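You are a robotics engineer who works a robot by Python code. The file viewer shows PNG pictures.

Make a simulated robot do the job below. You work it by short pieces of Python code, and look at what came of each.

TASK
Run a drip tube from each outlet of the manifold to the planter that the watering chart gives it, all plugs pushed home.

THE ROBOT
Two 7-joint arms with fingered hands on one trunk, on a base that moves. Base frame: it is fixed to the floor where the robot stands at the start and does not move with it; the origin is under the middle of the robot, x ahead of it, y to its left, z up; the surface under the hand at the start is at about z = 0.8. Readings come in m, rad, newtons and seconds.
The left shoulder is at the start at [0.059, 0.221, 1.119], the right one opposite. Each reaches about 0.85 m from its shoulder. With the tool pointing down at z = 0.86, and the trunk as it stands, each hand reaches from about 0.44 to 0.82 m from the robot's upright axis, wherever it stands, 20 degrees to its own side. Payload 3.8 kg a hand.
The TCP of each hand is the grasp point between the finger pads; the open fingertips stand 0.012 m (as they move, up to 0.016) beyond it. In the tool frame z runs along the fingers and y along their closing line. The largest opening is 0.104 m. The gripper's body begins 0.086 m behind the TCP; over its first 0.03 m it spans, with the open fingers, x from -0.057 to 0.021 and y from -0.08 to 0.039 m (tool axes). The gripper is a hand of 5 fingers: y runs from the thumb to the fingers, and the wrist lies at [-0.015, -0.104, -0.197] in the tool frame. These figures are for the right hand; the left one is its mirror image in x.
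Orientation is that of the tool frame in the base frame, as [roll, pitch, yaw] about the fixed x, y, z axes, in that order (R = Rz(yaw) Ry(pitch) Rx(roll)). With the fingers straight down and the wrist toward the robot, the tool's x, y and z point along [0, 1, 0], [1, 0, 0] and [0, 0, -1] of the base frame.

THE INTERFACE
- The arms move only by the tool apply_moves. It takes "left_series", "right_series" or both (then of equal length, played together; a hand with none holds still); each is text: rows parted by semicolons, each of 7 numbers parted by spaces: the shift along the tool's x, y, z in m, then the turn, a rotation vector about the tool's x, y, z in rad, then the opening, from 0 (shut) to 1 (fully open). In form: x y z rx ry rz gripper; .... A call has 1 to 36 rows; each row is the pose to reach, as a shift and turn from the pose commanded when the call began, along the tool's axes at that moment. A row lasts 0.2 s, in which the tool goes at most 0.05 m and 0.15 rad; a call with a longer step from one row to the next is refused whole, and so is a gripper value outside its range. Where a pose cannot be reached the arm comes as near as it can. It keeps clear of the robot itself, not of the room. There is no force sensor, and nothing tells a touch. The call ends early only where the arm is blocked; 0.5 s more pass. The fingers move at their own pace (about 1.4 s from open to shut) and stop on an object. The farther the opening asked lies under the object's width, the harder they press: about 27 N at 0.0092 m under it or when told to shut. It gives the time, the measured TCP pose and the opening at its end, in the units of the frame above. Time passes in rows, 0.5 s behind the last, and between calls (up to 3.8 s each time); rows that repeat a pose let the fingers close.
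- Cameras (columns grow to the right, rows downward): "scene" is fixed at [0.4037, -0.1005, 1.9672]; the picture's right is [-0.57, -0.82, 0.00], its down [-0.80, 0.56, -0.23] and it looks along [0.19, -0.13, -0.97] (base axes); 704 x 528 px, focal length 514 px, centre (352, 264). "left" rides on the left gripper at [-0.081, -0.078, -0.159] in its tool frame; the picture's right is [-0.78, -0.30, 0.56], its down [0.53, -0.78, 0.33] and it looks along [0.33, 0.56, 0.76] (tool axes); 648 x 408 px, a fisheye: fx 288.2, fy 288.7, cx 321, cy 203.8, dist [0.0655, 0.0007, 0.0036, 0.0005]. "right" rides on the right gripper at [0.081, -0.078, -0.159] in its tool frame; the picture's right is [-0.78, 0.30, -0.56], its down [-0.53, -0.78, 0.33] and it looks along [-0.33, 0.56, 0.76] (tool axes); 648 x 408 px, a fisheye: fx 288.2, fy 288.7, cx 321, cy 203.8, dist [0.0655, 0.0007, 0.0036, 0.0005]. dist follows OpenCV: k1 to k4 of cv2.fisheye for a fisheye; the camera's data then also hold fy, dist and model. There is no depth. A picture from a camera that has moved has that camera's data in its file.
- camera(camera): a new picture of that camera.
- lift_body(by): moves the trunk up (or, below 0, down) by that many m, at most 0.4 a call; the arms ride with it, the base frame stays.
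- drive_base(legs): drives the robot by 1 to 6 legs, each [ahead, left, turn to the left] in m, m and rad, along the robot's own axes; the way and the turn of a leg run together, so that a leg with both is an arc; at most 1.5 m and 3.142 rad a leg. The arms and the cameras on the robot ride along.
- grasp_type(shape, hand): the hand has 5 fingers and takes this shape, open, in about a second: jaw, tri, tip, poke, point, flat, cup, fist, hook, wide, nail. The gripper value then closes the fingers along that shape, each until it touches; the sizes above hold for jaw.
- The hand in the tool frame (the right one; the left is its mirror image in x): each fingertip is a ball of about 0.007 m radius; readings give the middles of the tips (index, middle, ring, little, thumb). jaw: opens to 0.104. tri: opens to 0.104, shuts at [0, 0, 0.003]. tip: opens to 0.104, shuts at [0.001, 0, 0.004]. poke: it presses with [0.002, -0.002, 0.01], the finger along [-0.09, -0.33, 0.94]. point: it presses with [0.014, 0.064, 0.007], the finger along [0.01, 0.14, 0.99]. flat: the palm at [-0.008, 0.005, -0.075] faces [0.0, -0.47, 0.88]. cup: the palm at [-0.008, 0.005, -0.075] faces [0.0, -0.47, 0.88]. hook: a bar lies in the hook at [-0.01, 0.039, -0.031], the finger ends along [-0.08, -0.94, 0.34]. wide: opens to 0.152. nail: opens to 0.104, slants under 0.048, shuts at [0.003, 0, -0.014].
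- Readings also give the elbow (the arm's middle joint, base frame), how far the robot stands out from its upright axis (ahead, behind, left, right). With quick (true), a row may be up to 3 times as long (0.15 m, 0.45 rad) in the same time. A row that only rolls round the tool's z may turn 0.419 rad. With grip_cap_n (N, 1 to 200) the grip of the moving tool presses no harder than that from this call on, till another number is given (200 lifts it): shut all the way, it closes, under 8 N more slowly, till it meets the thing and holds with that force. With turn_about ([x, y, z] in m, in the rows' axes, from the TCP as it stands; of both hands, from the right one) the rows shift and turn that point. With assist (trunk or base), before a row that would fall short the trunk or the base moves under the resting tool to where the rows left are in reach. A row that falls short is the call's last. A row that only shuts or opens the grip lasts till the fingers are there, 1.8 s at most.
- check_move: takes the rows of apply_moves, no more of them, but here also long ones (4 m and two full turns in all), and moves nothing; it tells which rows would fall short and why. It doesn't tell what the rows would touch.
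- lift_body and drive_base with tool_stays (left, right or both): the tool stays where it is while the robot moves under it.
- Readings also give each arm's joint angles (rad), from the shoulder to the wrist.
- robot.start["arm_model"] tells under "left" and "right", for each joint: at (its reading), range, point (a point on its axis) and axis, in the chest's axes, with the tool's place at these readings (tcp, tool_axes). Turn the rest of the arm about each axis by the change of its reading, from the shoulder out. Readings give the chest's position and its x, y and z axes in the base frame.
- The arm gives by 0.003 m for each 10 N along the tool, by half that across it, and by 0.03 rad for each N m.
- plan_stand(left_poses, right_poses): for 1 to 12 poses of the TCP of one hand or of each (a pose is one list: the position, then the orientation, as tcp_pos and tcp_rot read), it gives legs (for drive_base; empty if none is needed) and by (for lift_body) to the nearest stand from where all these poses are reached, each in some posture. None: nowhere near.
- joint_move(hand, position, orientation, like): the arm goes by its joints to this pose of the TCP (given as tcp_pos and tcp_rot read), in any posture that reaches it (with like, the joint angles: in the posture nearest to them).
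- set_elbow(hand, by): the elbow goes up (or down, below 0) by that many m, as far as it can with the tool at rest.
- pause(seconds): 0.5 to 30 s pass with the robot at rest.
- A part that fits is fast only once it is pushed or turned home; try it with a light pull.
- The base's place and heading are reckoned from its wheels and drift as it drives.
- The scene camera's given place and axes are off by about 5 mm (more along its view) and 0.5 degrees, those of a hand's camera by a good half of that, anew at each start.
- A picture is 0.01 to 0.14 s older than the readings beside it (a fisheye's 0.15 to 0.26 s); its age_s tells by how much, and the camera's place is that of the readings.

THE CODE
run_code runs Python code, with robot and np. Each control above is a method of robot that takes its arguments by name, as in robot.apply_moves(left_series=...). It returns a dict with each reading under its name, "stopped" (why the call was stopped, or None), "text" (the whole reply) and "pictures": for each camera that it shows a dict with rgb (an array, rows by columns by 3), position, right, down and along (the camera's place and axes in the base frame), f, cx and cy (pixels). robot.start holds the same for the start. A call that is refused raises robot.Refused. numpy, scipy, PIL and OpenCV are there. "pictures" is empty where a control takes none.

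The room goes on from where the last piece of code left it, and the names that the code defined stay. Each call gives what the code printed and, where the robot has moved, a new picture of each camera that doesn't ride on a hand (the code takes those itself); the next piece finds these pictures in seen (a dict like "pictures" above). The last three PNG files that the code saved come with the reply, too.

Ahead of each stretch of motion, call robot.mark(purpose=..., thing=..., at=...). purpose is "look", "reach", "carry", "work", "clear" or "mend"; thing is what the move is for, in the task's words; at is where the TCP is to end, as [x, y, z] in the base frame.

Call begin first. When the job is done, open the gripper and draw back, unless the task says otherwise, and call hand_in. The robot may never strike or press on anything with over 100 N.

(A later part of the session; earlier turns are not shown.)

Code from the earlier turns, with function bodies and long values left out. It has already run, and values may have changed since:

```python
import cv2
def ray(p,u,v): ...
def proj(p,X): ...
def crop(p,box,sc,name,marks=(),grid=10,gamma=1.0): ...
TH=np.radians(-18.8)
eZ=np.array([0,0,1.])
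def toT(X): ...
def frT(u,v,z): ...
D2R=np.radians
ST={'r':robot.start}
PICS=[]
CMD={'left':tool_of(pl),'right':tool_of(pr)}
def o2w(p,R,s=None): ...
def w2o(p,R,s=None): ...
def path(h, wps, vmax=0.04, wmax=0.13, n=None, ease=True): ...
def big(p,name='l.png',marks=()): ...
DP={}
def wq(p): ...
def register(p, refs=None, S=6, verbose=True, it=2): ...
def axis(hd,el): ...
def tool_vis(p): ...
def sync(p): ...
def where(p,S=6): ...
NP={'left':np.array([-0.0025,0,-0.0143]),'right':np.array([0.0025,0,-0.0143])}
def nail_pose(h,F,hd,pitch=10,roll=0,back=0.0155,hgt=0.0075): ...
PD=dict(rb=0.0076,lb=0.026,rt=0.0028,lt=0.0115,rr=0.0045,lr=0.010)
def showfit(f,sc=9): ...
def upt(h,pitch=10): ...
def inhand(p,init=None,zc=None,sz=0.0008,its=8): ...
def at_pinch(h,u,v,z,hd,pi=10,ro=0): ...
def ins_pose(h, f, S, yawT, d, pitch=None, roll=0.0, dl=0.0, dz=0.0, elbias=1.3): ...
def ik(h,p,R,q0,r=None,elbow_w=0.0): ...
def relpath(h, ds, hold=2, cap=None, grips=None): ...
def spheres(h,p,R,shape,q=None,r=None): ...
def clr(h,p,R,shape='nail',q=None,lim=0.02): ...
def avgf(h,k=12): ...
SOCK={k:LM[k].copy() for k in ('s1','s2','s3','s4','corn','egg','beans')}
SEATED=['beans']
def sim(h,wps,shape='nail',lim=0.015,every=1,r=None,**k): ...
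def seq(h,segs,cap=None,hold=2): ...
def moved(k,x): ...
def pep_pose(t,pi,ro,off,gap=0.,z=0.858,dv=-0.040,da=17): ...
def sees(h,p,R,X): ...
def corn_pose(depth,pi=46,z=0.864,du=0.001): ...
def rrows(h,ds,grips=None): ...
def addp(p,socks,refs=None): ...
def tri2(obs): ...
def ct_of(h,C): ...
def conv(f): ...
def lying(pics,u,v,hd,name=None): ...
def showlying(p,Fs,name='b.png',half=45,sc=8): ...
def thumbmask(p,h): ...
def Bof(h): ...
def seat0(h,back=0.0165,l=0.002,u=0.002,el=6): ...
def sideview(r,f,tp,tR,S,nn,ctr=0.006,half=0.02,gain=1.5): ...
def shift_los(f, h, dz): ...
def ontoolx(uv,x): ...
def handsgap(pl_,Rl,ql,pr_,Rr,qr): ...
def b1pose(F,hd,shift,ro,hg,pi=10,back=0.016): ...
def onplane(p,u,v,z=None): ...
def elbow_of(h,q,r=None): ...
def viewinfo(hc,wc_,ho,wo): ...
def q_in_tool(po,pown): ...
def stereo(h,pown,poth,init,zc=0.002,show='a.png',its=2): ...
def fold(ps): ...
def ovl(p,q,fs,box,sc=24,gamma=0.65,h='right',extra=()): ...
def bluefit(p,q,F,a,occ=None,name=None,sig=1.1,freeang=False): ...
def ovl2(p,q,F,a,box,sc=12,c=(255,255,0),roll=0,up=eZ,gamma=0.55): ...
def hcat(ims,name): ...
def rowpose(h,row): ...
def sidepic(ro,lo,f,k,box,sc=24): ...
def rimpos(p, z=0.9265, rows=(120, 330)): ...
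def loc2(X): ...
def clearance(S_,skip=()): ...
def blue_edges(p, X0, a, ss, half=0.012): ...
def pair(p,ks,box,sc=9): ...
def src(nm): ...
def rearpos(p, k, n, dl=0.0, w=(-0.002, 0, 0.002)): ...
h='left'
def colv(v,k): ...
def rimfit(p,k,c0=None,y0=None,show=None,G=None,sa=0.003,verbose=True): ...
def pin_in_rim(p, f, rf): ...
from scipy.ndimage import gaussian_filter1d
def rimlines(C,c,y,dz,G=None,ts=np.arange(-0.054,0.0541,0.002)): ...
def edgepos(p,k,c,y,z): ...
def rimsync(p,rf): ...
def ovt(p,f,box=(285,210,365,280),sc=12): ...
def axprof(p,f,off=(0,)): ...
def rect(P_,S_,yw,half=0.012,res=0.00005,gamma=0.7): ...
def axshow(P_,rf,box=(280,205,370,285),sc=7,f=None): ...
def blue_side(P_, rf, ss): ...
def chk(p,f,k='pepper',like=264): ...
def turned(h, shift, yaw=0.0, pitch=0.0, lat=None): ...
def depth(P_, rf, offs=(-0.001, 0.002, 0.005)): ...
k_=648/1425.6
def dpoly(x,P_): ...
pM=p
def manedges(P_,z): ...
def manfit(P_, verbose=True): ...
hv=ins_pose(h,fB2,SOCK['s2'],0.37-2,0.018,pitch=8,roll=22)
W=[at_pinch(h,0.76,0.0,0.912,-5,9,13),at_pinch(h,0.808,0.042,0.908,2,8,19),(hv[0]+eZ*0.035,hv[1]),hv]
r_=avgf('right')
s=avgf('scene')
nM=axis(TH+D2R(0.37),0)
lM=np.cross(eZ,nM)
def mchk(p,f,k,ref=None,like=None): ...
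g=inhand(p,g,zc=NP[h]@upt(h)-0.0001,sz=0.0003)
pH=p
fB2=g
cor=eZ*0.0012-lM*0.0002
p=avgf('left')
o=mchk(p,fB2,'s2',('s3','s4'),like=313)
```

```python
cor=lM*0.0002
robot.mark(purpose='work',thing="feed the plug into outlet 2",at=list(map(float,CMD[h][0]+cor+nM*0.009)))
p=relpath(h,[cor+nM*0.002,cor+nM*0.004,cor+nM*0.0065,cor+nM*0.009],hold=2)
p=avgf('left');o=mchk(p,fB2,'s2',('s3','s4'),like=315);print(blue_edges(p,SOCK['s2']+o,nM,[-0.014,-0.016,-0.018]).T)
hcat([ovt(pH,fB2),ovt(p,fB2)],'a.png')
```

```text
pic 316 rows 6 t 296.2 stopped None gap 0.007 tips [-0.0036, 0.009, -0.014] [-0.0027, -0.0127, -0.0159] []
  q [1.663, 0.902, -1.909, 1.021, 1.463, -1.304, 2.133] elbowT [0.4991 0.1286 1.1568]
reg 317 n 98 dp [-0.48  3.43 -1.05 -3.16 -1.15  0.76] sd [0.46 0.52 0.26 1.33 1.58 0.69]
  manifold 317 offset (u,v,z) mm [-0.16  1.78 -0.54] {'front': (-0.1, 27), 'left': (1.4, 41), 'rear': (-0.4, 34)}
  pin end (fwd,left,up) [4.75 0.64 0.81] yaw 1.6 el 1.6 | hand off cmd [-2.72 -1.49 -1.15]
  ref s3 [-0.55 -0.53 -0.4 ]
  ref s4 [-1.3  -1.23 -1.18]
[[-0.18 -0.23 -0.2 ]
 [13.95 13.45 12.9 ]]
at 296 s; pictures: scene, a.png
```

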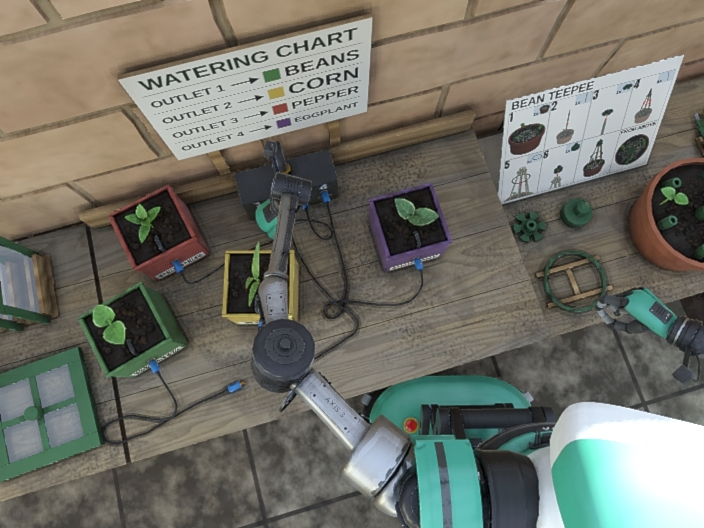

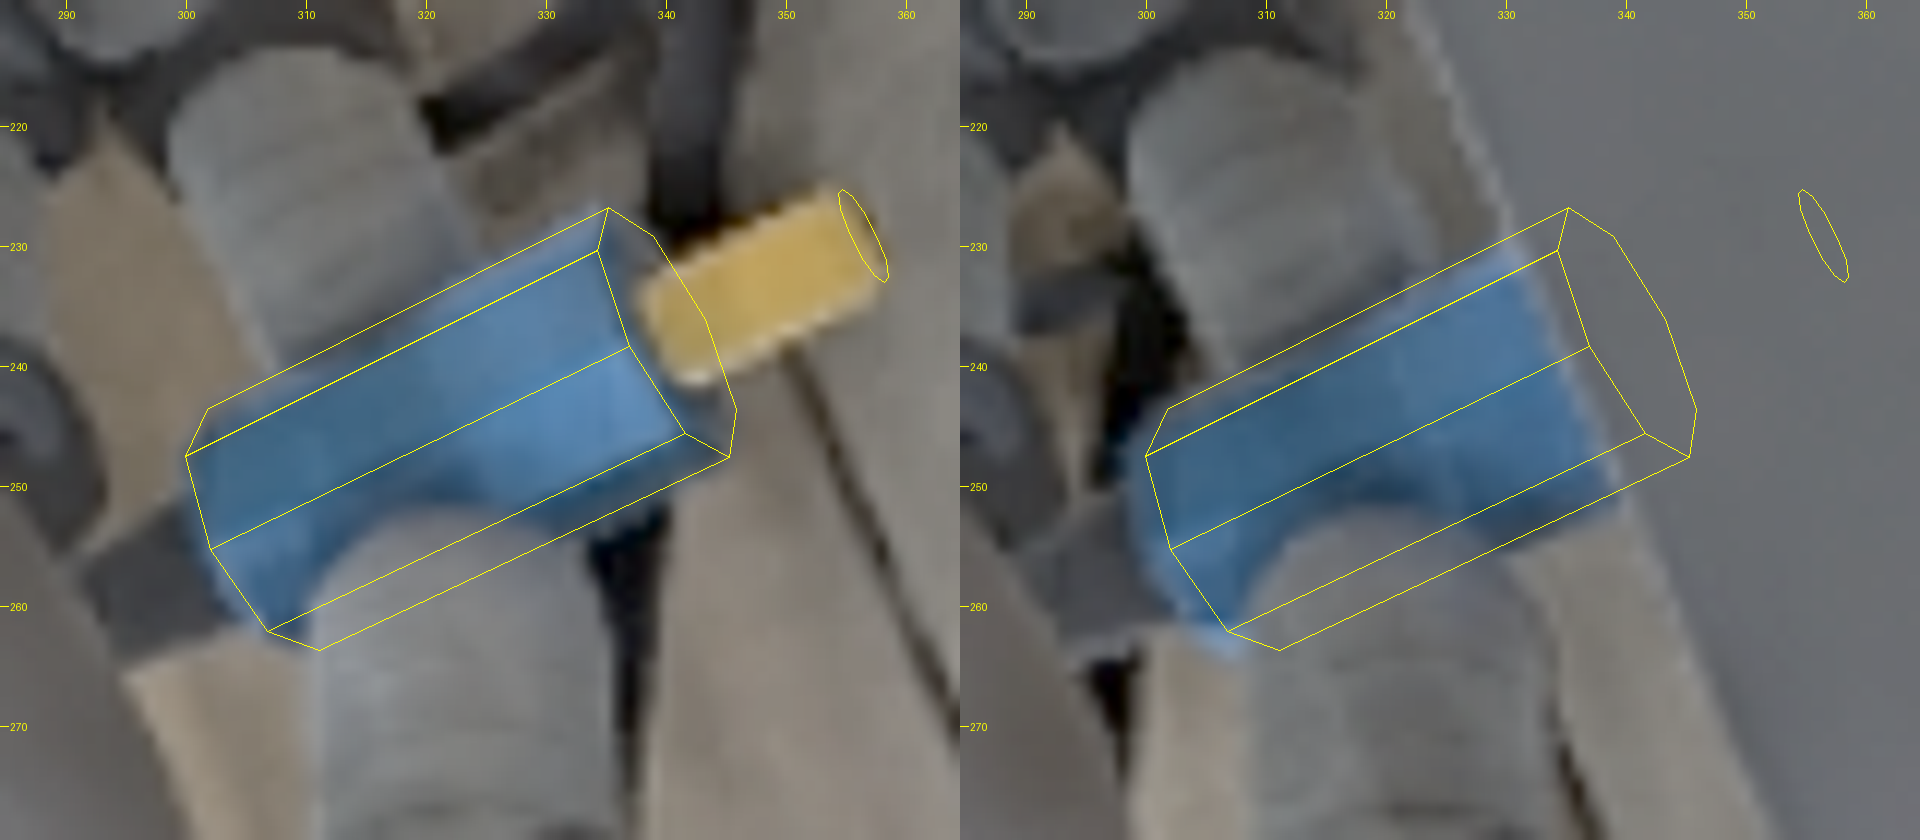

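```python
def mdepth(P_,k,o,offs=(-0.002,0.001,0.004)):
    q=wq(P_);Sp=SOCK[k]+o;C=q['position']-Sp;e=np.cross(nM,C);e/=np.linalg.norm(e);e*=np.sign(e@lM);w=np.cross(e,nM);w*=np.sign(w@C);t=np.arange(-0.04,-0.02,0.00005);out=[]
    for x in offs:
        uv=proj(q,Sp+e*x+w*np.sqrt(0.0069**2-x*x)+t[:,None]*nM).astype(np.float32);v=cv2.remap(P_.get('f32',P_['rgb']).astype(np.float32),uv[:,0][None],uv[:,1][None],cv2.INTER_CUBIC)[0]
        out.append(-t[gaussian_filter1d(v[:,2]-v[:,0],8,order=1).argmax()]*1000)
    return np.round(out,1)
print([mdepth(p,k,o) for k in ('s2','s3','s4')])
robot.mark(purpose='work',thing="push the plug home in outlet 2",at=list(map(float,CMD[h][0]+nM*0.013-lM*0.0015)))
p=relpath(h,[nM*0.004-lM*0.0004,nM*0.008-lM*0.0009,nM*0.011-lM*0.0013,nM*0.013-lM*0.0015],hold=2)
p=avgf('left');o=mchk(p,fB2,'s2',('s3','s4'),like=317);print([mdepth(p,k,o) for k in ('s2','s3','s4')]);pair(p,['s2','s3'],(280,225,370,340),8).save('a.png')
```

```text
[array([33.9, 33.8, 33.5]), array([25.1, 24.9, 24.8]), array([24.8, 24.8, 24.3])]
pic 318 rows 6 t 297.5 stopped None gap 0.0063 tips [-0.0025, 0.0096, -0.0124] [-0.0007, -0.012, -0.016] []
  q [1.642, 0.846, -1.892, 0.918, 1.478, -1.306, 2.089] elbowT [0.5028 0.1133 1.1505]
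reg 319 n 99 dp [-0.75  2.9  -0.63 -2.68 -0.95 -0.08] sd [0.41 0.47 0.25 1.21 1.42 0.65]
  manifold 319 offset (u,v,z) mm [-0.29  1.16 -0.57] {'front': (-0.03, 16), 'left': (0.75, 41), 'rear': (-0.5, 34)}
  pin end (fwd,left,up) [15.58  0.68  0.76] yaw 1.8 el 1.6 | hand off cmd [-4.9   0.01 -1.17]
  ref s3 [-0.93 -0.4  -0.28]
  ref s4 [-1.2  -1.   -0.93]
[array([24.8, 24.8, 24.5]), array([25.1, 25. , 24.9]), array([24.8, 24.7, 24.4])]
at 298 s; pictures: scene, a.png
```

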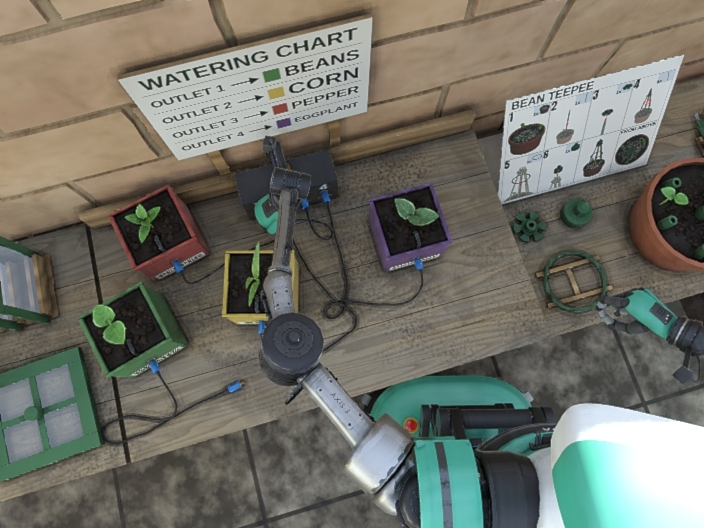

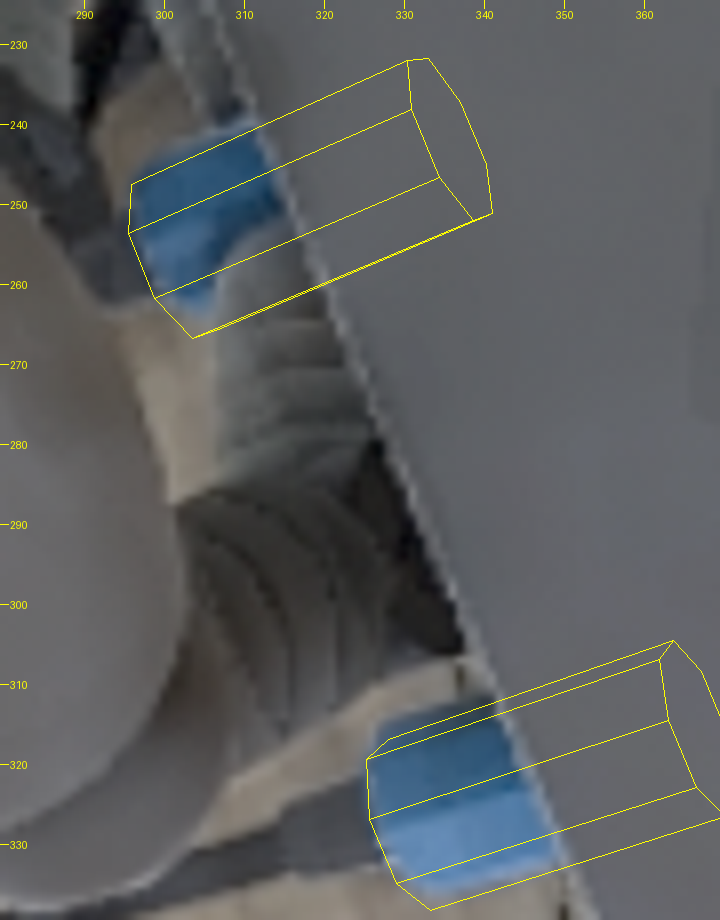

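```python
robot.mark(purpose='work',thing="light pull on the plug in outlet 2",at=list(map(float,CMD[h][0]-nM*0.0105)))
p=relpath(h,[-nM*0.005+lM*0.0006,-nM*0.0105+lM*0.0013],hold=2)
p=avgf('left');o=mchk(p,fB2,'s2',like=319);print([mdepth(p,k,o) for k in ('s2','s3','s4')]);pair(p,['s2','s3'],(280,225,370,340),8).save('a.png')
s=avgf('scene');r_=avgf('right');register(r_,S=6)
FA2,hA2=lying([s,r_],0.493,0.272,-79,'A2');crop(s,(80,220,300,460),5,'b.png',grid=20)
```

```text
pic 320 rows 4 t 298.6 stopped None gap 0.0064 tips [-0.0042, 0.0092, -0.014] [-0.0052, -0.0129, -0.0161] []
  q [1.653, 0.883, -1.892, 0.983, 1.463, -1.306, 2.114] elbowT [0.5023 0.1227 1.1548]
reg 321 n 93 dp [-0.21  2.97 -1.69 -1.64 -1.5  -2.35] sd [0.43 0.52 0.25 1.32 1.49 0.67]
  manifold 321 offset (u,v,z) mm [-0.14  1.47 -0.65] {'front': (-0.2, 18), 'left': (1.0, 41), 'rear': (-0.4, 34)}
  pin end (fwd,left,up) [11.97 -0.75  1.23] yaw 1.5 el 1.7 | hand off cmd [ 2.   -2.65 -0.78]
[array([25.6, 25.2, 24.8]), array([25.1, 25.1, 24.8]), array([24.9, 24.8, 24.5])]
reg 323 n 450 dp [ 1.52  1.15 -3.23  0.34  0.46 -1.46] sd [0.2  0.22 0.23 0.59 0.49 0.23]
  plug A2 [0.4929 0.2717 0.8082] -81.6
at 299 s; pictures: scene, a.png, b.png
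```

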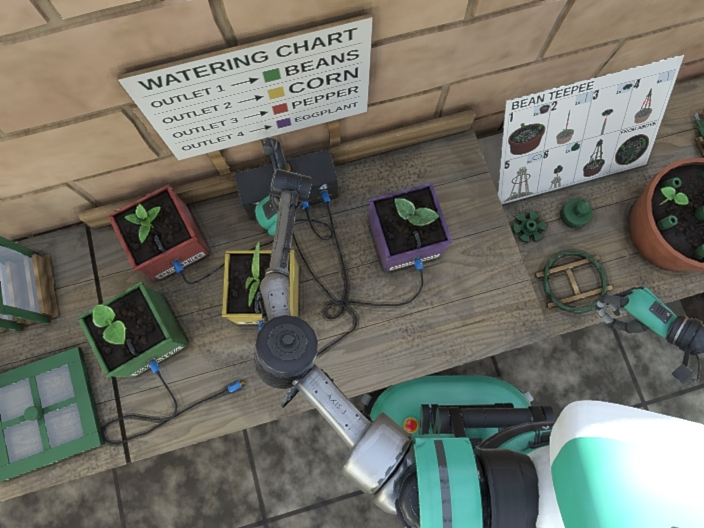

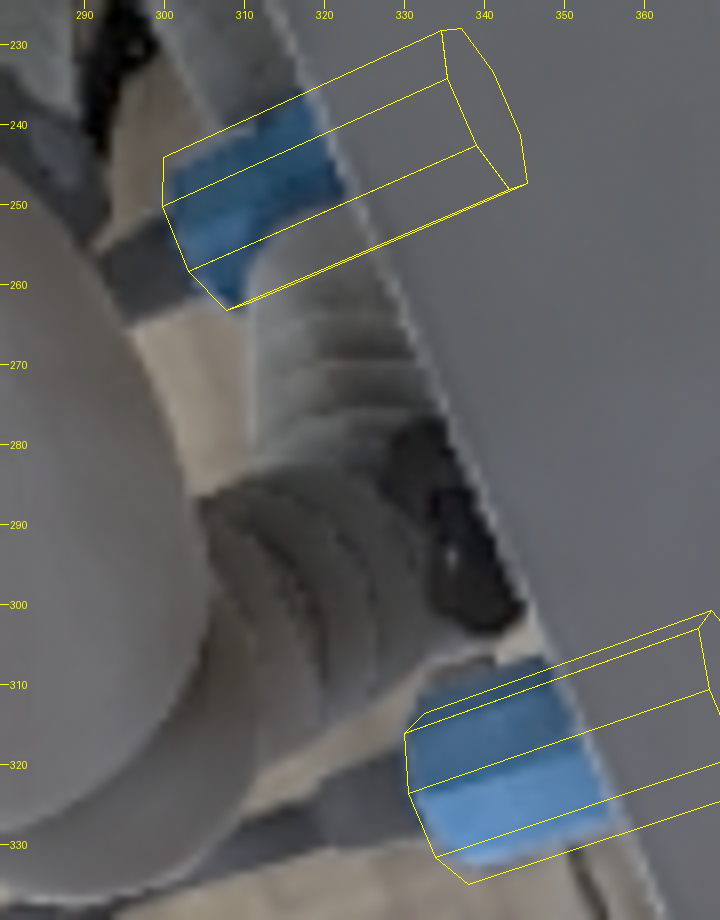

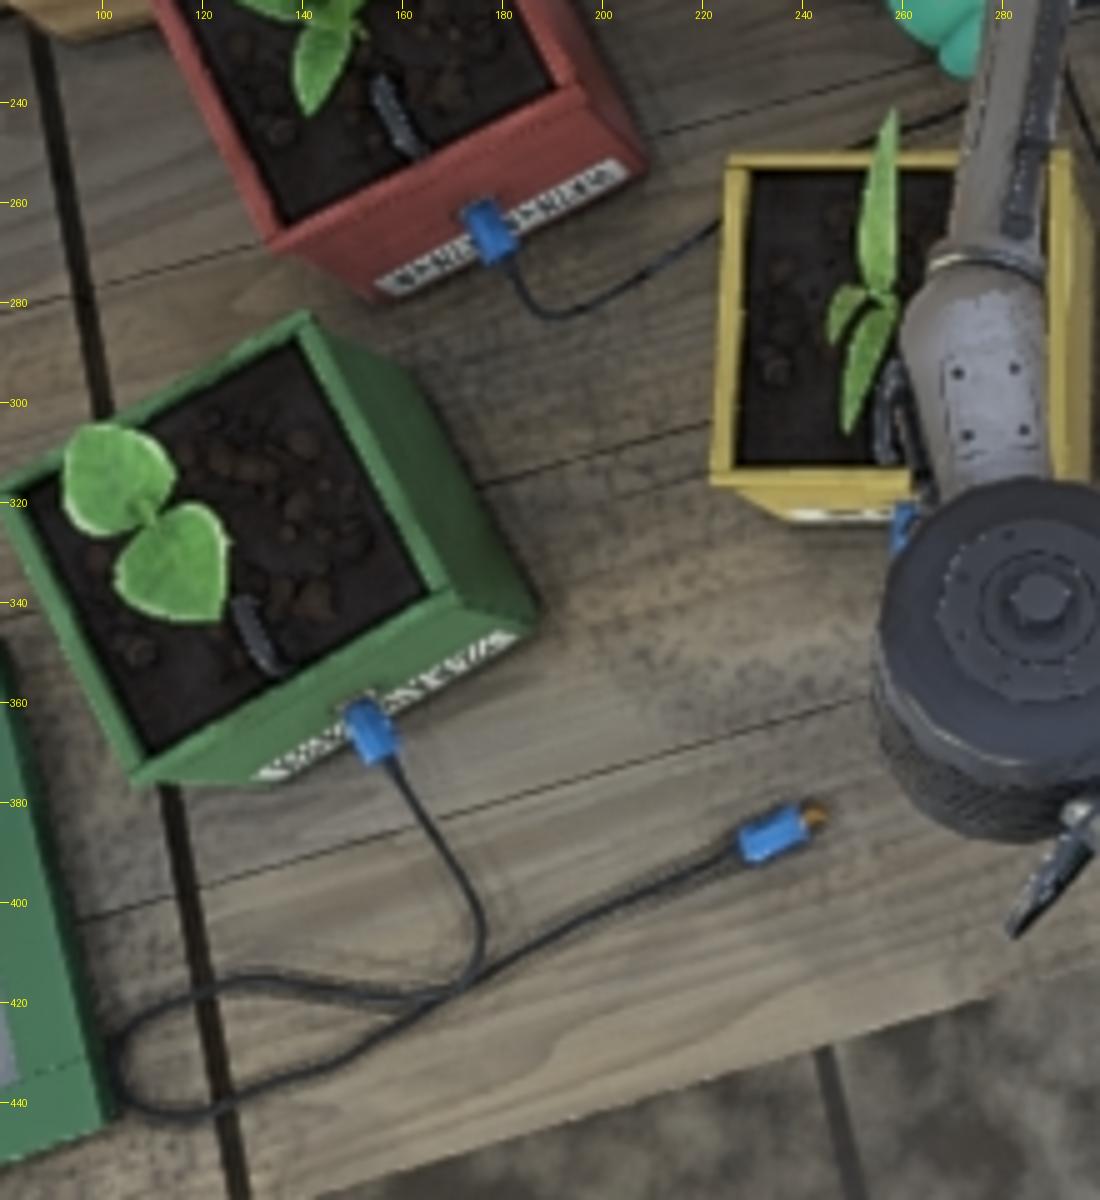

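```python
SEATED.append('s2')
pc,Rc_=o2w(*CMD[h]);p1=pc+nM*0.0025
hA=np.degrees(hA2-TH);hov=nail_pose(h,FA2,hA2,11,0,0.016,0.024)
W0=[(p1-nM*0.007+eZ*0.011,Rc_,0.25),(p1-nM*0.015+eZ*0.030,Rc_,0.25)]
W=[at_pinch(h,0.822,0.10,0.945,0,8,19),at_pinch(h,0.80,0.215,0.975,-8,8,14),at_pinch(h,0.69,0.30,0.975,-25,8,10),at_pinch(h,0.56,0.305,0.95,-52,9,5),at_pinch(h,0.497,0.292,0.875,-75,11,1)+(0.22,),hov]
sim(h,W0+W,lim=0.022)
```

```text
rows 21 every row is in reach
0 [0.827 0.081 0.883] [ 1.72  0.96 -1.89  1.13  1.44 -1.37  2.16] 0.0 {'manifold': (19.7, 4), 'plug_s2': (11.4, 0)}
1 [0.824 0.085 0.914] [ 1.79  1.   -1.89  1.2   1.41 -1.43  2.15] 0.0 {'corn_plant': (21.7, 13)}
2 [0.822 0.098 0.942] [ 1.85  1.05 -1.89  1.24  1.37 -1.47  2.12] 0.0 {'corn_plant': (17.0, 13)}
3 [0.819 0.117 0.955] [ 1.88  1.09 -1.89  1.26  1.34 -1.48  2.05] 0.0 {'corn_plant': (9.4, 13)}
4 [0.815 0.15  0.966] [ 1.91  1.15 -1.89  1.26  1.31 -1.48  1.96] 0.0 {'corn_plant': (1.6, 15)}
5 [0.808 0.187 0.973] [ 1.93  1.21 -1.9   1.26  1.28 -1.46  1.85] 0.0 {'corn_plant': (2.5, 17)}
6 [0.799 0.217 0.975] [ 1.95  1.28 -1.9   1.27  1.25 -1.44  1.77] 0.0 {'corn_plant': (11.8, 17)}
7 [0.781 0.244 0.975] [ 1.97  1.38 -1.9   1.34  1.21 -1.41  1.66] 0.0 {'pepper_plant': (19.9, 2)}
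8 [0.753 0.27  0.975] [ 1.99  1.52 -1.89  1.44  1.16 -1.4   1.56] 0.0 {}
9 [0.721 0.291 0.975] [ 2.    1.66 -1.86  1.55  1.12 -1.39  1.45] 0.0 {}
10 [0.689 0.3   0.975] [ 2.    1.79 -1.83  1.66  1.08 -1.38  1.36] 0.0 {}
11 [0.658 0.302 0.973] [ 2.    1.93 -1.8   1.79  1.07 -1.34  1.24] 0.0 {}
12 [0.625 0.304 0.968] [ 1.99  2.07 -1.78  1.89  1.08 -1.28  1.1 ] 0.0 {}
13 [0.593 0.305 0.961] [ 1.98  2.21 -1.77  1.98  1.1  -1.21  0.94] 0.0 {}
14 [0.566 0.305 0.952] [ 1.97  2.32 -1.78  2.03  1.15 -1.14  0.78] 0.0 {}
15 [0.545 0.304 0.941] [ 1.97  2.42 -1.79  2.06  1.21 -1.07  0.6 ] 0.0 {}
16 [0.525 0.301 0.924] [ 1.97  2.5  -1.83  2.07  1.27 -1.    0.42] 0.0 {}
17 [0.509 0.297 0.903] [ 1.98  2.56 -1.88  2.06  1.34 -0.93  0.22] 0.0 {}
18 [0.499 0.293 0.88 ] [ 1.89  2.57 -1.93  2.03  1.47 -0.79  0.05] 0.0 {}
19 [0.493 0.29  0.855] [ 1.91  2.57 -2.01  1.98  1.53 -0.74 -0.11] 0.0 {}
20 [0.491 0.288 0.825] [ 1.97  2.56 -2.09  1.92  1.57 -0.72 -0.26] 0.0 {'table': (14.6, 3)}
at 299 s; pictures: scene
```

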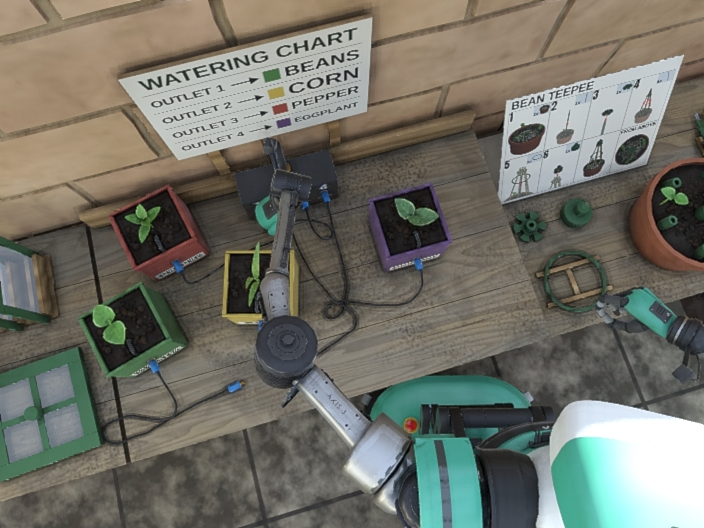

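```python
robot.mark(purpose='clear',thing='plug in outlet 2',at=list(map(float,w2o(*W0[1][:2])[0])))
p=seq(h,[([(p1,Rc_)],dict(n=1)),0.25,([W0[0]],dict(n=1)),([W0[1]],dict(n=1))],hold=0)
W=[at_pinch(h,0.824,0.10,0.945,0,7,19),at_pinch(h,0.812,0.215,0.975,-8,7,14),at_pinch(h,0.69,0.30,0.972,-25,8,10),at_pinch(h,0.565,0.30,0.945,-52,9,6),at_pinch(h,0.499,0.291,0.872,-75,11,2)+(0.22,),hov]
robot.mark(purpose='reach',thing="free plug of the beans' tube",at=list(map(float,w2o(*hov)[0])))
p=seq(h,[(W,{})])
p=avgf('left');where(p);big(p);s=avgf('scene');crop(s,(160,160,400,380),5,'a.png',grid=20)
```

```text
pic 324 rows 4 t 300.7 stopped None gap 0.0263 tips [-0.0019, 0.0206, -0.0143] [-0.0021, -0.0205, -0.0157] []
  q [1.731, 0.96, -1.915, 1.127, 1.447, -1.36, 2.166] elbowT [0.4863 0.1421 1.1693]
pic 325 rows 22 t 305.5 stopped None gap 0.0222 tips [-0.0015, 0.02, -0.0133] [-0.0019, -0.0184, -0.0151] []
  q [1.758, 2.454, -2.098, 1.908, 1.747, -0.522, -0.3] elbowT [0.1018 0.2238 1.143 ]
reg 326 n 531 dp [ 3.98 -0.8  -3.    1.55  1.12  0.46] sd [0.12 0.11 0.09 0.44 0.39 0.28]
  seen tcpT [0.4897 0.2855 0.8087] off cmd (T,mm) [-0.89 -1.71 -1.96] mrad(tool) [-8.5  2.2  2.8]
at 306 s; pictures: scene, l.png, a.png
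```

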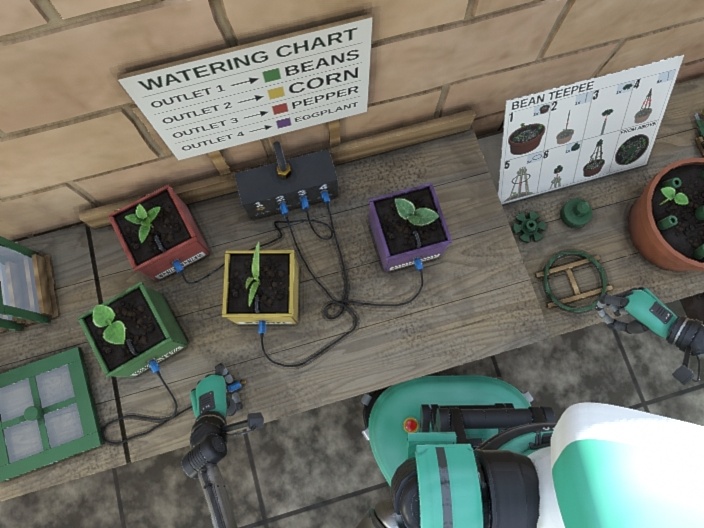

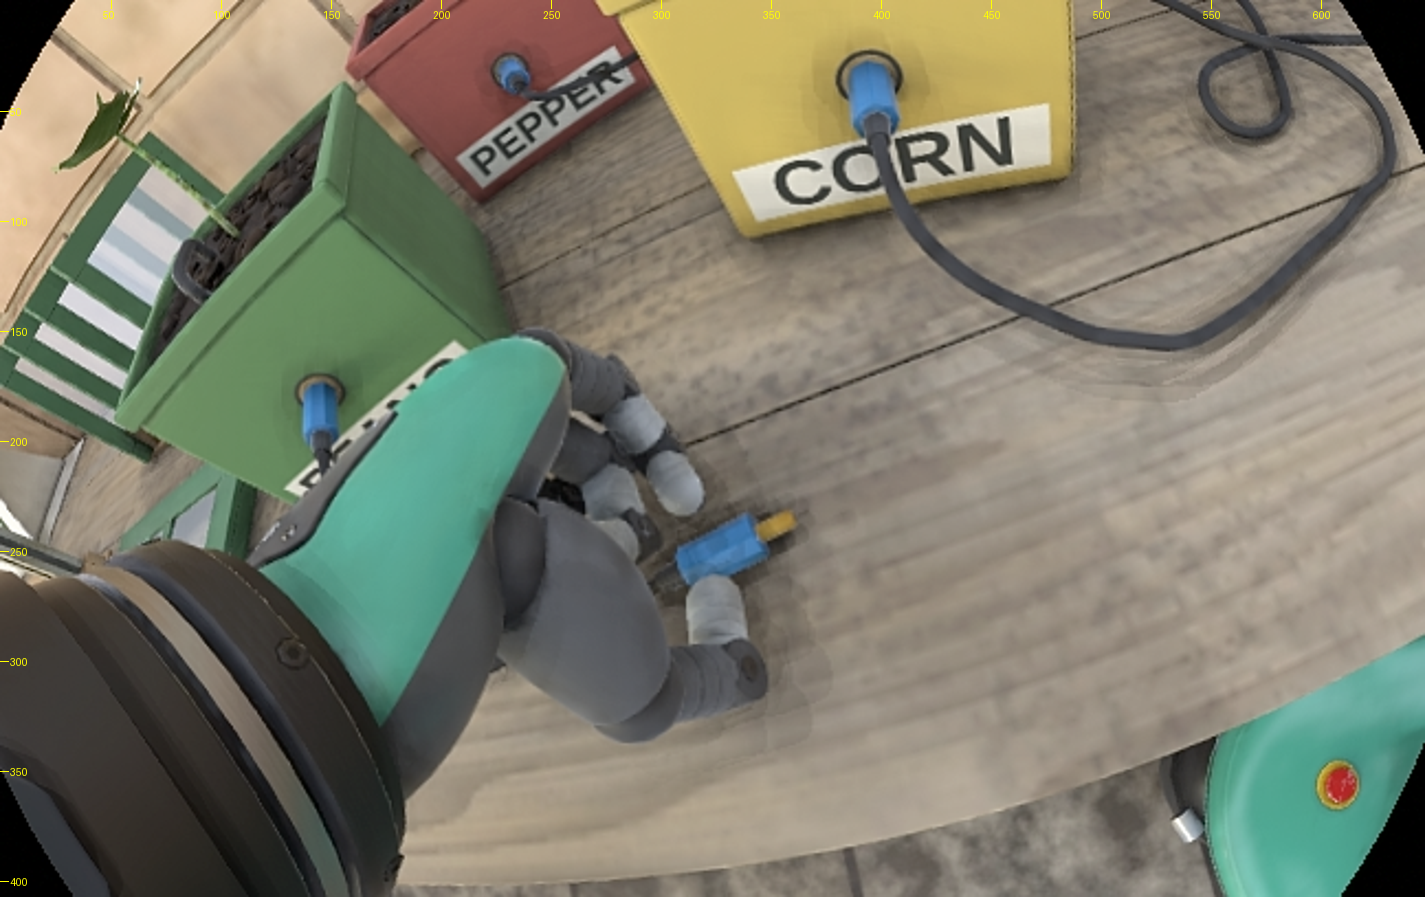

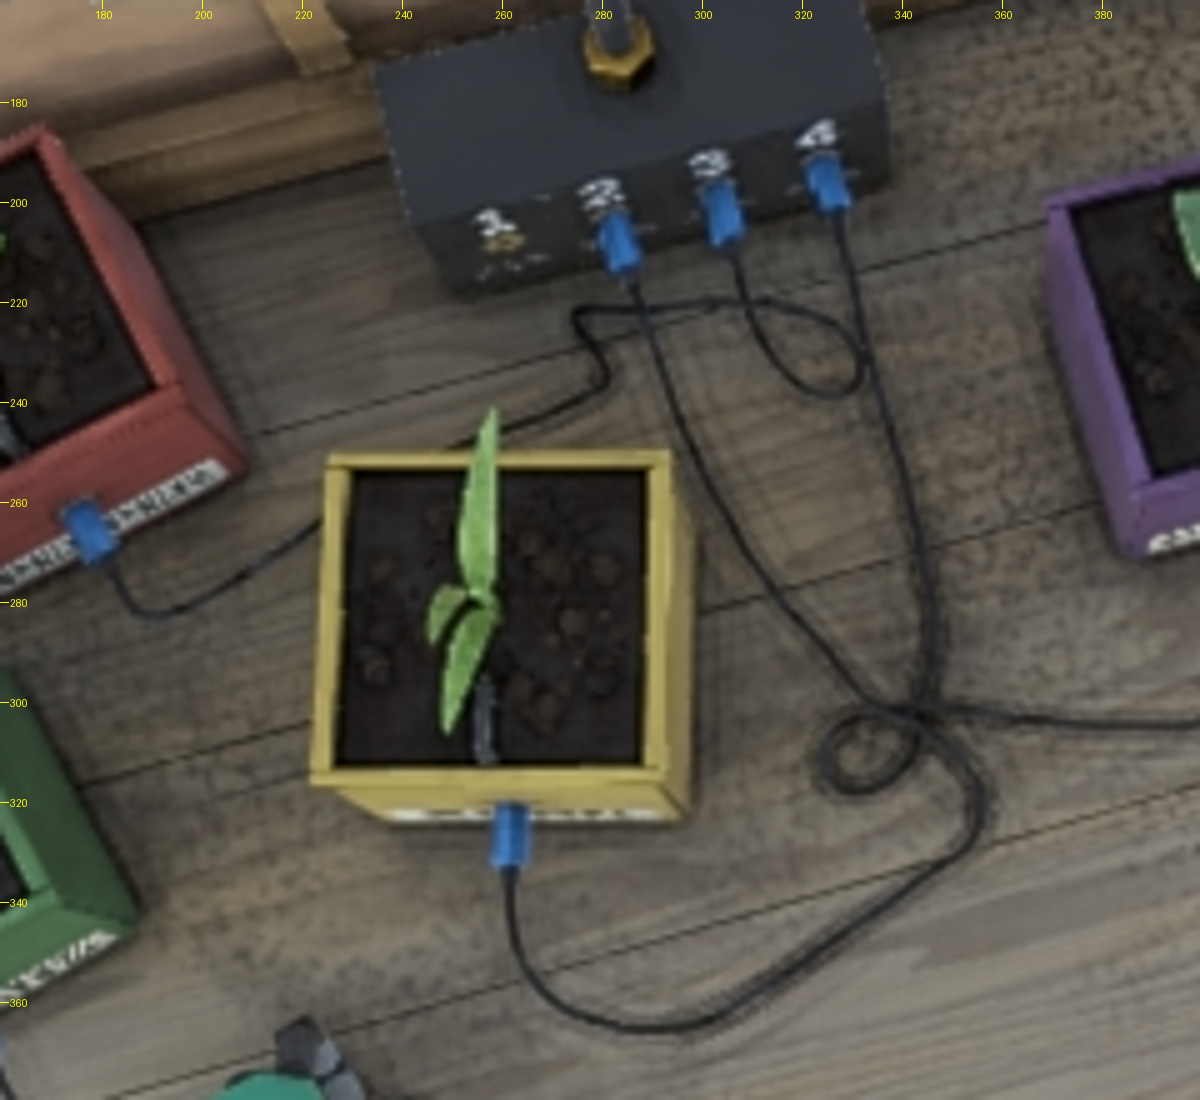

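```python
p=avgf('left');where(p);sync(p)
FA2,hA2=lying([p],0.4929,0.2717,-81.6,'A2');showlying(p,[(FA2,hA2)],'a.png',40,10)
dn=nail_pose(h,FA2,hA2,11,0,0.016,0.0058)
fs_=seat0(h,0.0175,0.001,0.0005,3);fs_['tip']=fs_['F']+fs_['a']*PD['lt']
hv=ins_pose(h,fs_,SOCK['s1'],0.37+2,0.012,pitch=7,roll=21)
WA=[at_pinch(h,0.505,0.285,0.868,-68,10,3),at_pinch(h,0.57,0.295,0.94,-38,9,7),at_pinch(h,0.675,0.295,0.955,-24,8,11),at_pinch(h,0.77,0.245,0.955,-38,7,15),at_pinch(h,0.822,0.195,0.935,-42,7,16),at_pinch(h,0.826,0.178,0.908,-38,7,16)]
WB=[at_pinch(h,0.820,0.150,0.897,-20,7,19),(hv[0]+eZ*0.028,hv[1]),hv]
sim(h,WA+WB,lim=0.02,vmax=0.035)
q1=np.array([1.65,1.0,-1.9,1.1,1.44,-1.3,2.1])
for yw in (0,4):
 for pi,ro in ((7,21),(4,21),(7,17),(4,17)):
  for d in (0.012,-0.0115):
    P_,R_=ins_pose(h,fs_,SOCK['s1'],0.37+yw,d,pitch=pi,roll=ro);q2,er=ik(h,P_,R_,q1);print(yw,pi,ro,d,clr(h,P_,R_,'nail',q2,0.015))
```

```text
reg 328 n 531 dp [ 3.98 -0.8  -3.    1.54  1.13  0.45] sd [0.12 0.11 0.09 0.45 0.39 0.28]
  seen tcpT [0.4897 0.2855 0.8087] off cmd (T,mm) [-0.89 -1.71 -1.96] mrad(tool) [-8.5  2.2  2.8]
  plug A2 [0.4932 0.2712 0.8082] -81.9
rows 26 every row is in reach
0 [0.494 0.285 0.841] [ 1.67  2.45 -2.03  1.99  1.6  -0.51 -0.03] 0.0 {}
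1 [0.501 0.285 0.858] [ 1.64  2.45 -1.97  2.04  1.45 -0.55  0.23] 0.0 {}
2 [0.508 0.285 0.875] [ 1.64  2.45 -1.91  2.08  1.33 -0.62  0.45] 0.0 {}
3 [0.518 0.287 0.891] [ 1.64  2.43 -1.86  2.11  1.25 -0.71  0.64] 0.0 {}
4 [0.529 0.29  0.908] [ 1.65  2.4  -1.8   2.12  1.19 -0.81  0.81] 0.0 {}
5 [0.543 0.292 0.923] [ 1.66  2.35 -1.75  2.11  1.15 -0.91  0.96] 0.0 {}
6 [0.559 0.295 0.935] [ 1.66  2.29 -1.7   2.09  1.12 -1.01  1.11] 0.0 {}
7 [0.579 0.295 0.943] [ 1.67  2.2  -1.68  2.05  1.1  -1.1   1.23] 0.0 {}
8 [0.607 0.295 0.949] [ 1.68  2.08 -1.65  1.96  1.11 -1.18  1.31] 0.0 {}
9 [0.641 0.295 0.953] [ 1.68  1.95 -1.64  1.85  1.12 -1.24  1.38] 0.0 {}
10 [0.673 0.295 0.955] [ 1.69  1.82 -1.63  1.72  1.14 -1.29  1.43] 0.0 {}
11 [0.702 0.289 0.955] [ 1.69  1.72 -1.63  1.6   1.18 -1.28  1.35] 0.0 {}
12 [0.73  0.274 0.955] [ 1.7   1.62 -1.63  1.5   1.22 -1.27  1.28] 0.0 {}
13 [0.757 0.255 0.955] [ 1.7   1.52 -1.63  1.4   1.26 -1.26  1.2 ] 0.0 {}
14 [0.782 0.236 0.954] [ 1.69  1.42 -1.63  1.31  1.29 -1.25  1.15] 0.0 {'pepper': (17.2, 1), 'pepper_plant': (18.2, 2)}
15 [0.807 0.215 0.947] [ 1.68  1.31 -1.63  1.21  1.31 -1.23  1.13] 0.0 {}
16 [0.822 0.194 0.935] [ 1.65  1.24 -1.64  1.15  1.33 -1.2   1.12] 0.0 {'corn_plant': (11.7, 18)}
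17 [0.826 0.179 0.908] [ 1.61  1.2  -1.66  1.15  1.3  -1.17  1.25] 0.0 {'corn_plant': (-6.7, 18)}
18 [0.825 0.167 0.903] [ 1.61  1.19 -1.66  1.17  1.29 -1.21  1.39] 0.0 {'corn_plant': (-8.5, 18)}
19 [0.822 0.158 0.9  ] [ 1.61  1.17 -1.67  1.18  1.28 -1.25  1.53] 0.0 {'corn_plant': (-7.2, 19)}
20 [0.82  0.15  0.897] [ 1.6   1.15 -1.67  1.19  1.28 -1.29  1.65] 0.0 {'corn': (16.5, 13), 'corn_plant': (-5.7, 19)}
21 [0.819 0.142 0.894] [ 1.6   1.14 -1.67  1.19  1.28 -1.32  1.77] 0.0 {'corn': (12.2, 13), 'corn_plant': (-3.4, 19)}
22 [0.818 0.135 0.892] [ 1.6   1.12 -1.67  1.19  1.28 -1.36  1.89] 0.0 {'corn': (8.6, 13), 'corn_plant': (1.1, 19)}
23 [0.817 0.13  0.888] [ 1.59  1.1  -1.67  1.18  1.29 -1.38  1.99] 0.0 {'corn': (4.9, 13), 'corn_plant': (4.5, 28)}
24 [0.816 0.129 0.882] [ 1.58  1.08 -1.67  1.17  1.3  -1.4   2.07] 0.0 {'corn': (1.1, 13), 'corn_plant': (1.9, 28)}
25 [0.816 0.129 0.855] [ 1.53  1.06 -1.68  1.13  1.3  -1.34  2.08] 0.0 {'corn': (4.3, 13), 'corn_plant': (-10.8, 28), 'plug_s2': (4.3, 4)}
0 7 21 0.012 {'corn': (4.5, 15), 'corn_plant': (-11.9, 28), 'plug_s2': (5.2, 4)}
0 7 21 -0.0115 {'corn_plant': (-4.5, 28), 'manifold': (5.2, 5), 'plug_s2': (4.4, 4)}
0 4 21 0.012 {'corn': (5.0, 13), 'corn_plant': (-10.9, 28), 'plug_s2': (6.6, 4)}
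0 4 21 -0.0115 {'corn_plant': (-2.8, 27), 'manifold': (3.9, 5), 'wall': (6.7, 20), 'plug_s2': (6.0, 4)}
0 7 17 0.012 {'corn': (4.1, 13), 'corn_plant': (-0.5, 28), 'plug_s2': (2.1, 4)}
0 7 17 -0.0115 {'corn_plant': (4.5, 27), 'manifold': (4.9, 5), 'plug_s2': (1.3, 4)}
0 4 17 0.012 {'corn': (5.2, 13), 'corn_plant': (0.5, 28), 'plug_s2': (3.5, 4)}
0 4 17 -0.0115 {'corn_plant': (5.2, 27), 'manifold': (3.4, 5), 'wall': (6.6, 20), 'plug_s2': (2.8, 4)}
4 7 21 0.012 {'corn': (4.2, 13), 'corn_plant': (-7.3, 28), 'plug_s2': (3.6, 4)}
4 7 21 -0.0115 {'corn_plant': (-1.3, 27), 'manifold': (2.7, 5), 'wall': (14.0, 20), 'plug_s2': (3.9, 4)}
4 4 21 0.012 {'corn': (4.4, 13), 'corn_plant': (-6.3, 28), 'plug_s2': (5.1, 4)}
4 4 21 -0.0115 {'corn_plant': (-0.9, 27), 'manifold': (1.5, 5), 'wall': (5.6, 20), 'plug_s2': (5.5, 4)}
4 7 17 0.012 {'corn': (3.9, 13), 'corn_plant': (4.6, 28), 'plug_s2': (0.5, 4)}
4 7 17 -0.0115 {'corn_plant': (7.1, 27), 'manifold': (2.2, 5), 'wall': (13.1, 20), 'plug_s2': (0.8, 4)}
4 4 17 0.012 {'corn': (4.8, 13), 'corn_plant': (5.6, 28), 'plug_s2': (2.0, 4)}
4 4 17 -0.0115 {'corn_plant': (7.4, 27), 'manifold': (0.8, 5), 'wall': (4.6, 20), 'plug_s2': (2.4, 4)}
at 306 s; pictures: scene, a.png
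```

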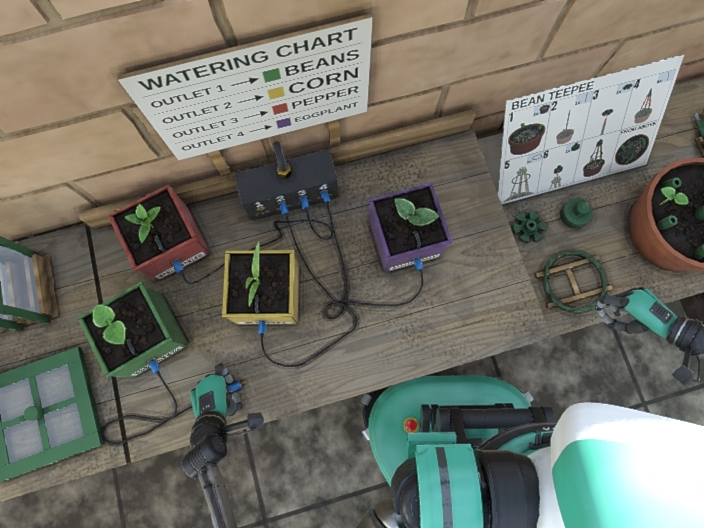

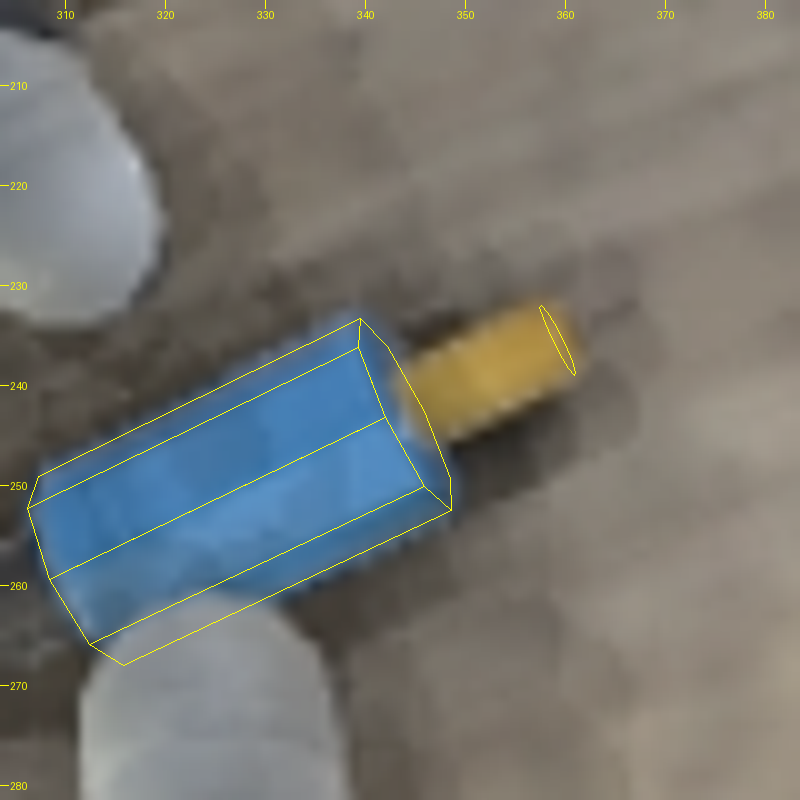

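```python
def tri(obs):
    A_=np.zeros((3,3));b=np.zeros(3)
    for P_,uv in obs:
        o,d=ray(wq(P_),*uv);d=d/np.linalg.norm(d);M=np.eye(3)-np.outer(d,d);A_+=M;b+=M@o
    X=np.linalg.solve(A_,b);return X,[round(float(np.linalg.norm(proj(wq(P_),X)-uv)),1) for P_,uv in obs]
register(PICS[197],S=10)
TIPS=[]
for a,b in (((258,241),(441,63.5)),((249,306),(372.5,173.5)),((246,289),(382.5,120)),((255,279),(403,125))):
    X,r=tri([(s,a),(PICS[197],b)]);TIPS.append(X);print(np.round(toT(X),3),r,np.round(proj(wq(pM),X)/k_))
stem=frT(0.672,0.166,0.98);LEAF=np.vstack([[stem+(X-stem)*t+eZ*0.02*np.sin(np.pi*t) for t in np.linspace(0,1,8)] for X in TIPS[:3]])
def leafgap(P_,R_,q):
    S_=spheres(h,P_,R_,'nail',q);d=np.linalg.norm(S_[:,None,:3]-LEAF[None],axis=2).min(1)-S_[:,3]-0.005;return round(float(d.min())*1000),int(d.argmin())
rows,(PP,RR)=path(h,WA+WB,vmax=0.035);q=np.array(ST['r']['left_joint angles']);out=[]
for p_,R_ in zip(PP,RR):
    pw,Rw=o2w(p_,R_);q,er=ik(h,pw,Rw,q);out.append(leafgap(pw,Rw,q))
print(out[10:])
```

```text
reg 197 n 1364 dp [ 0.55 -1.58 -0.43 -0.09 -1.37 -0.15] sd [0.14 0.15 0.13 0.25 0.35 0.18]
[0.728 0.135 1.024] [0.5, 1.0] [390. -61.]
[0.622 0.189 0.969] [0.2, 0.3] [275. 234.]
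[0.631 0.17  1.076] [0.2, 0.6] [31. 66.]
[0.661 0.161 1.013] [0.7, 1.4] [250. 115.]
[(52, 19), (51, 19), (51, 19), (57, 19), (54, 27), (42, 27), (32, 26), (11, 26), (7, 26), (6, 26), (6, 26), (8, 26), (10, 26), (13, 26), (12, 26), (4, 26)]
at 306 s; pictures: none, as the robot has not moved
```

```python
robot.mark(purpose='reach',thing="free plug of the beans' tube",at=list(map(float,w2o(*dn)[0])))
p=seq(h,[([dn],dict(n=2)),0.22,0.0],cap=5,hold=0)
up1=(dn[0]+eZ*0.008,dn[1]);up2=(dn[0]+eZ*0.016,dn[1])
WA=[at_pinch(h,0.505,0.285,0.865,-66,10,3),at_pinch(h,0.57,0.295,0.935,-36,9,7),at_pinch(h,0.675,0.297,0.952,-22,8,11)]
robot.mark(purpose='carry',thing="the beans' tube to outlet 1",at=list(map(float,w2o(*WA[-1])[0])))
p=seq(h,[([up1],dict(n=1)),([up2],dict(n=1)),(WA,dict(vmax=0.035))],cap=24,hold=1)
p=avgf('left');r_=avgf('right');s=avgf('scene');big(p)
hcat([crop(s,(70,220,300,460),4,None,grid=20),crop(r_,(0,0,160,110),6,None,grid=20)],'a.png')
```

```text
pic 329 rows 4 t 307.2 stopped None gap 0.0118 tips [-0.0033, 0.0114, -0.014] [-0.0018, -0.0146, -0.0161] []
  q [1.726, 2.403, -2.135, 1.869, 1.812, -0.468, -0.34] elbowT [0.1091 0.2344 1.1474]
pic 330 rows 15 t 310.6 stopped None gap 0.0081 tips [-0.0022, 0.0095, -0.0134] [-0.0033, -0.0114, -0.0161] []
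  q [1.377, 1.808, -1.398, 1.684, 1.194, -1.234, 1.484] elbowT [0.286  0.2639 1.1865]
at 311 s; pictures: scene, l.png, a.png
```

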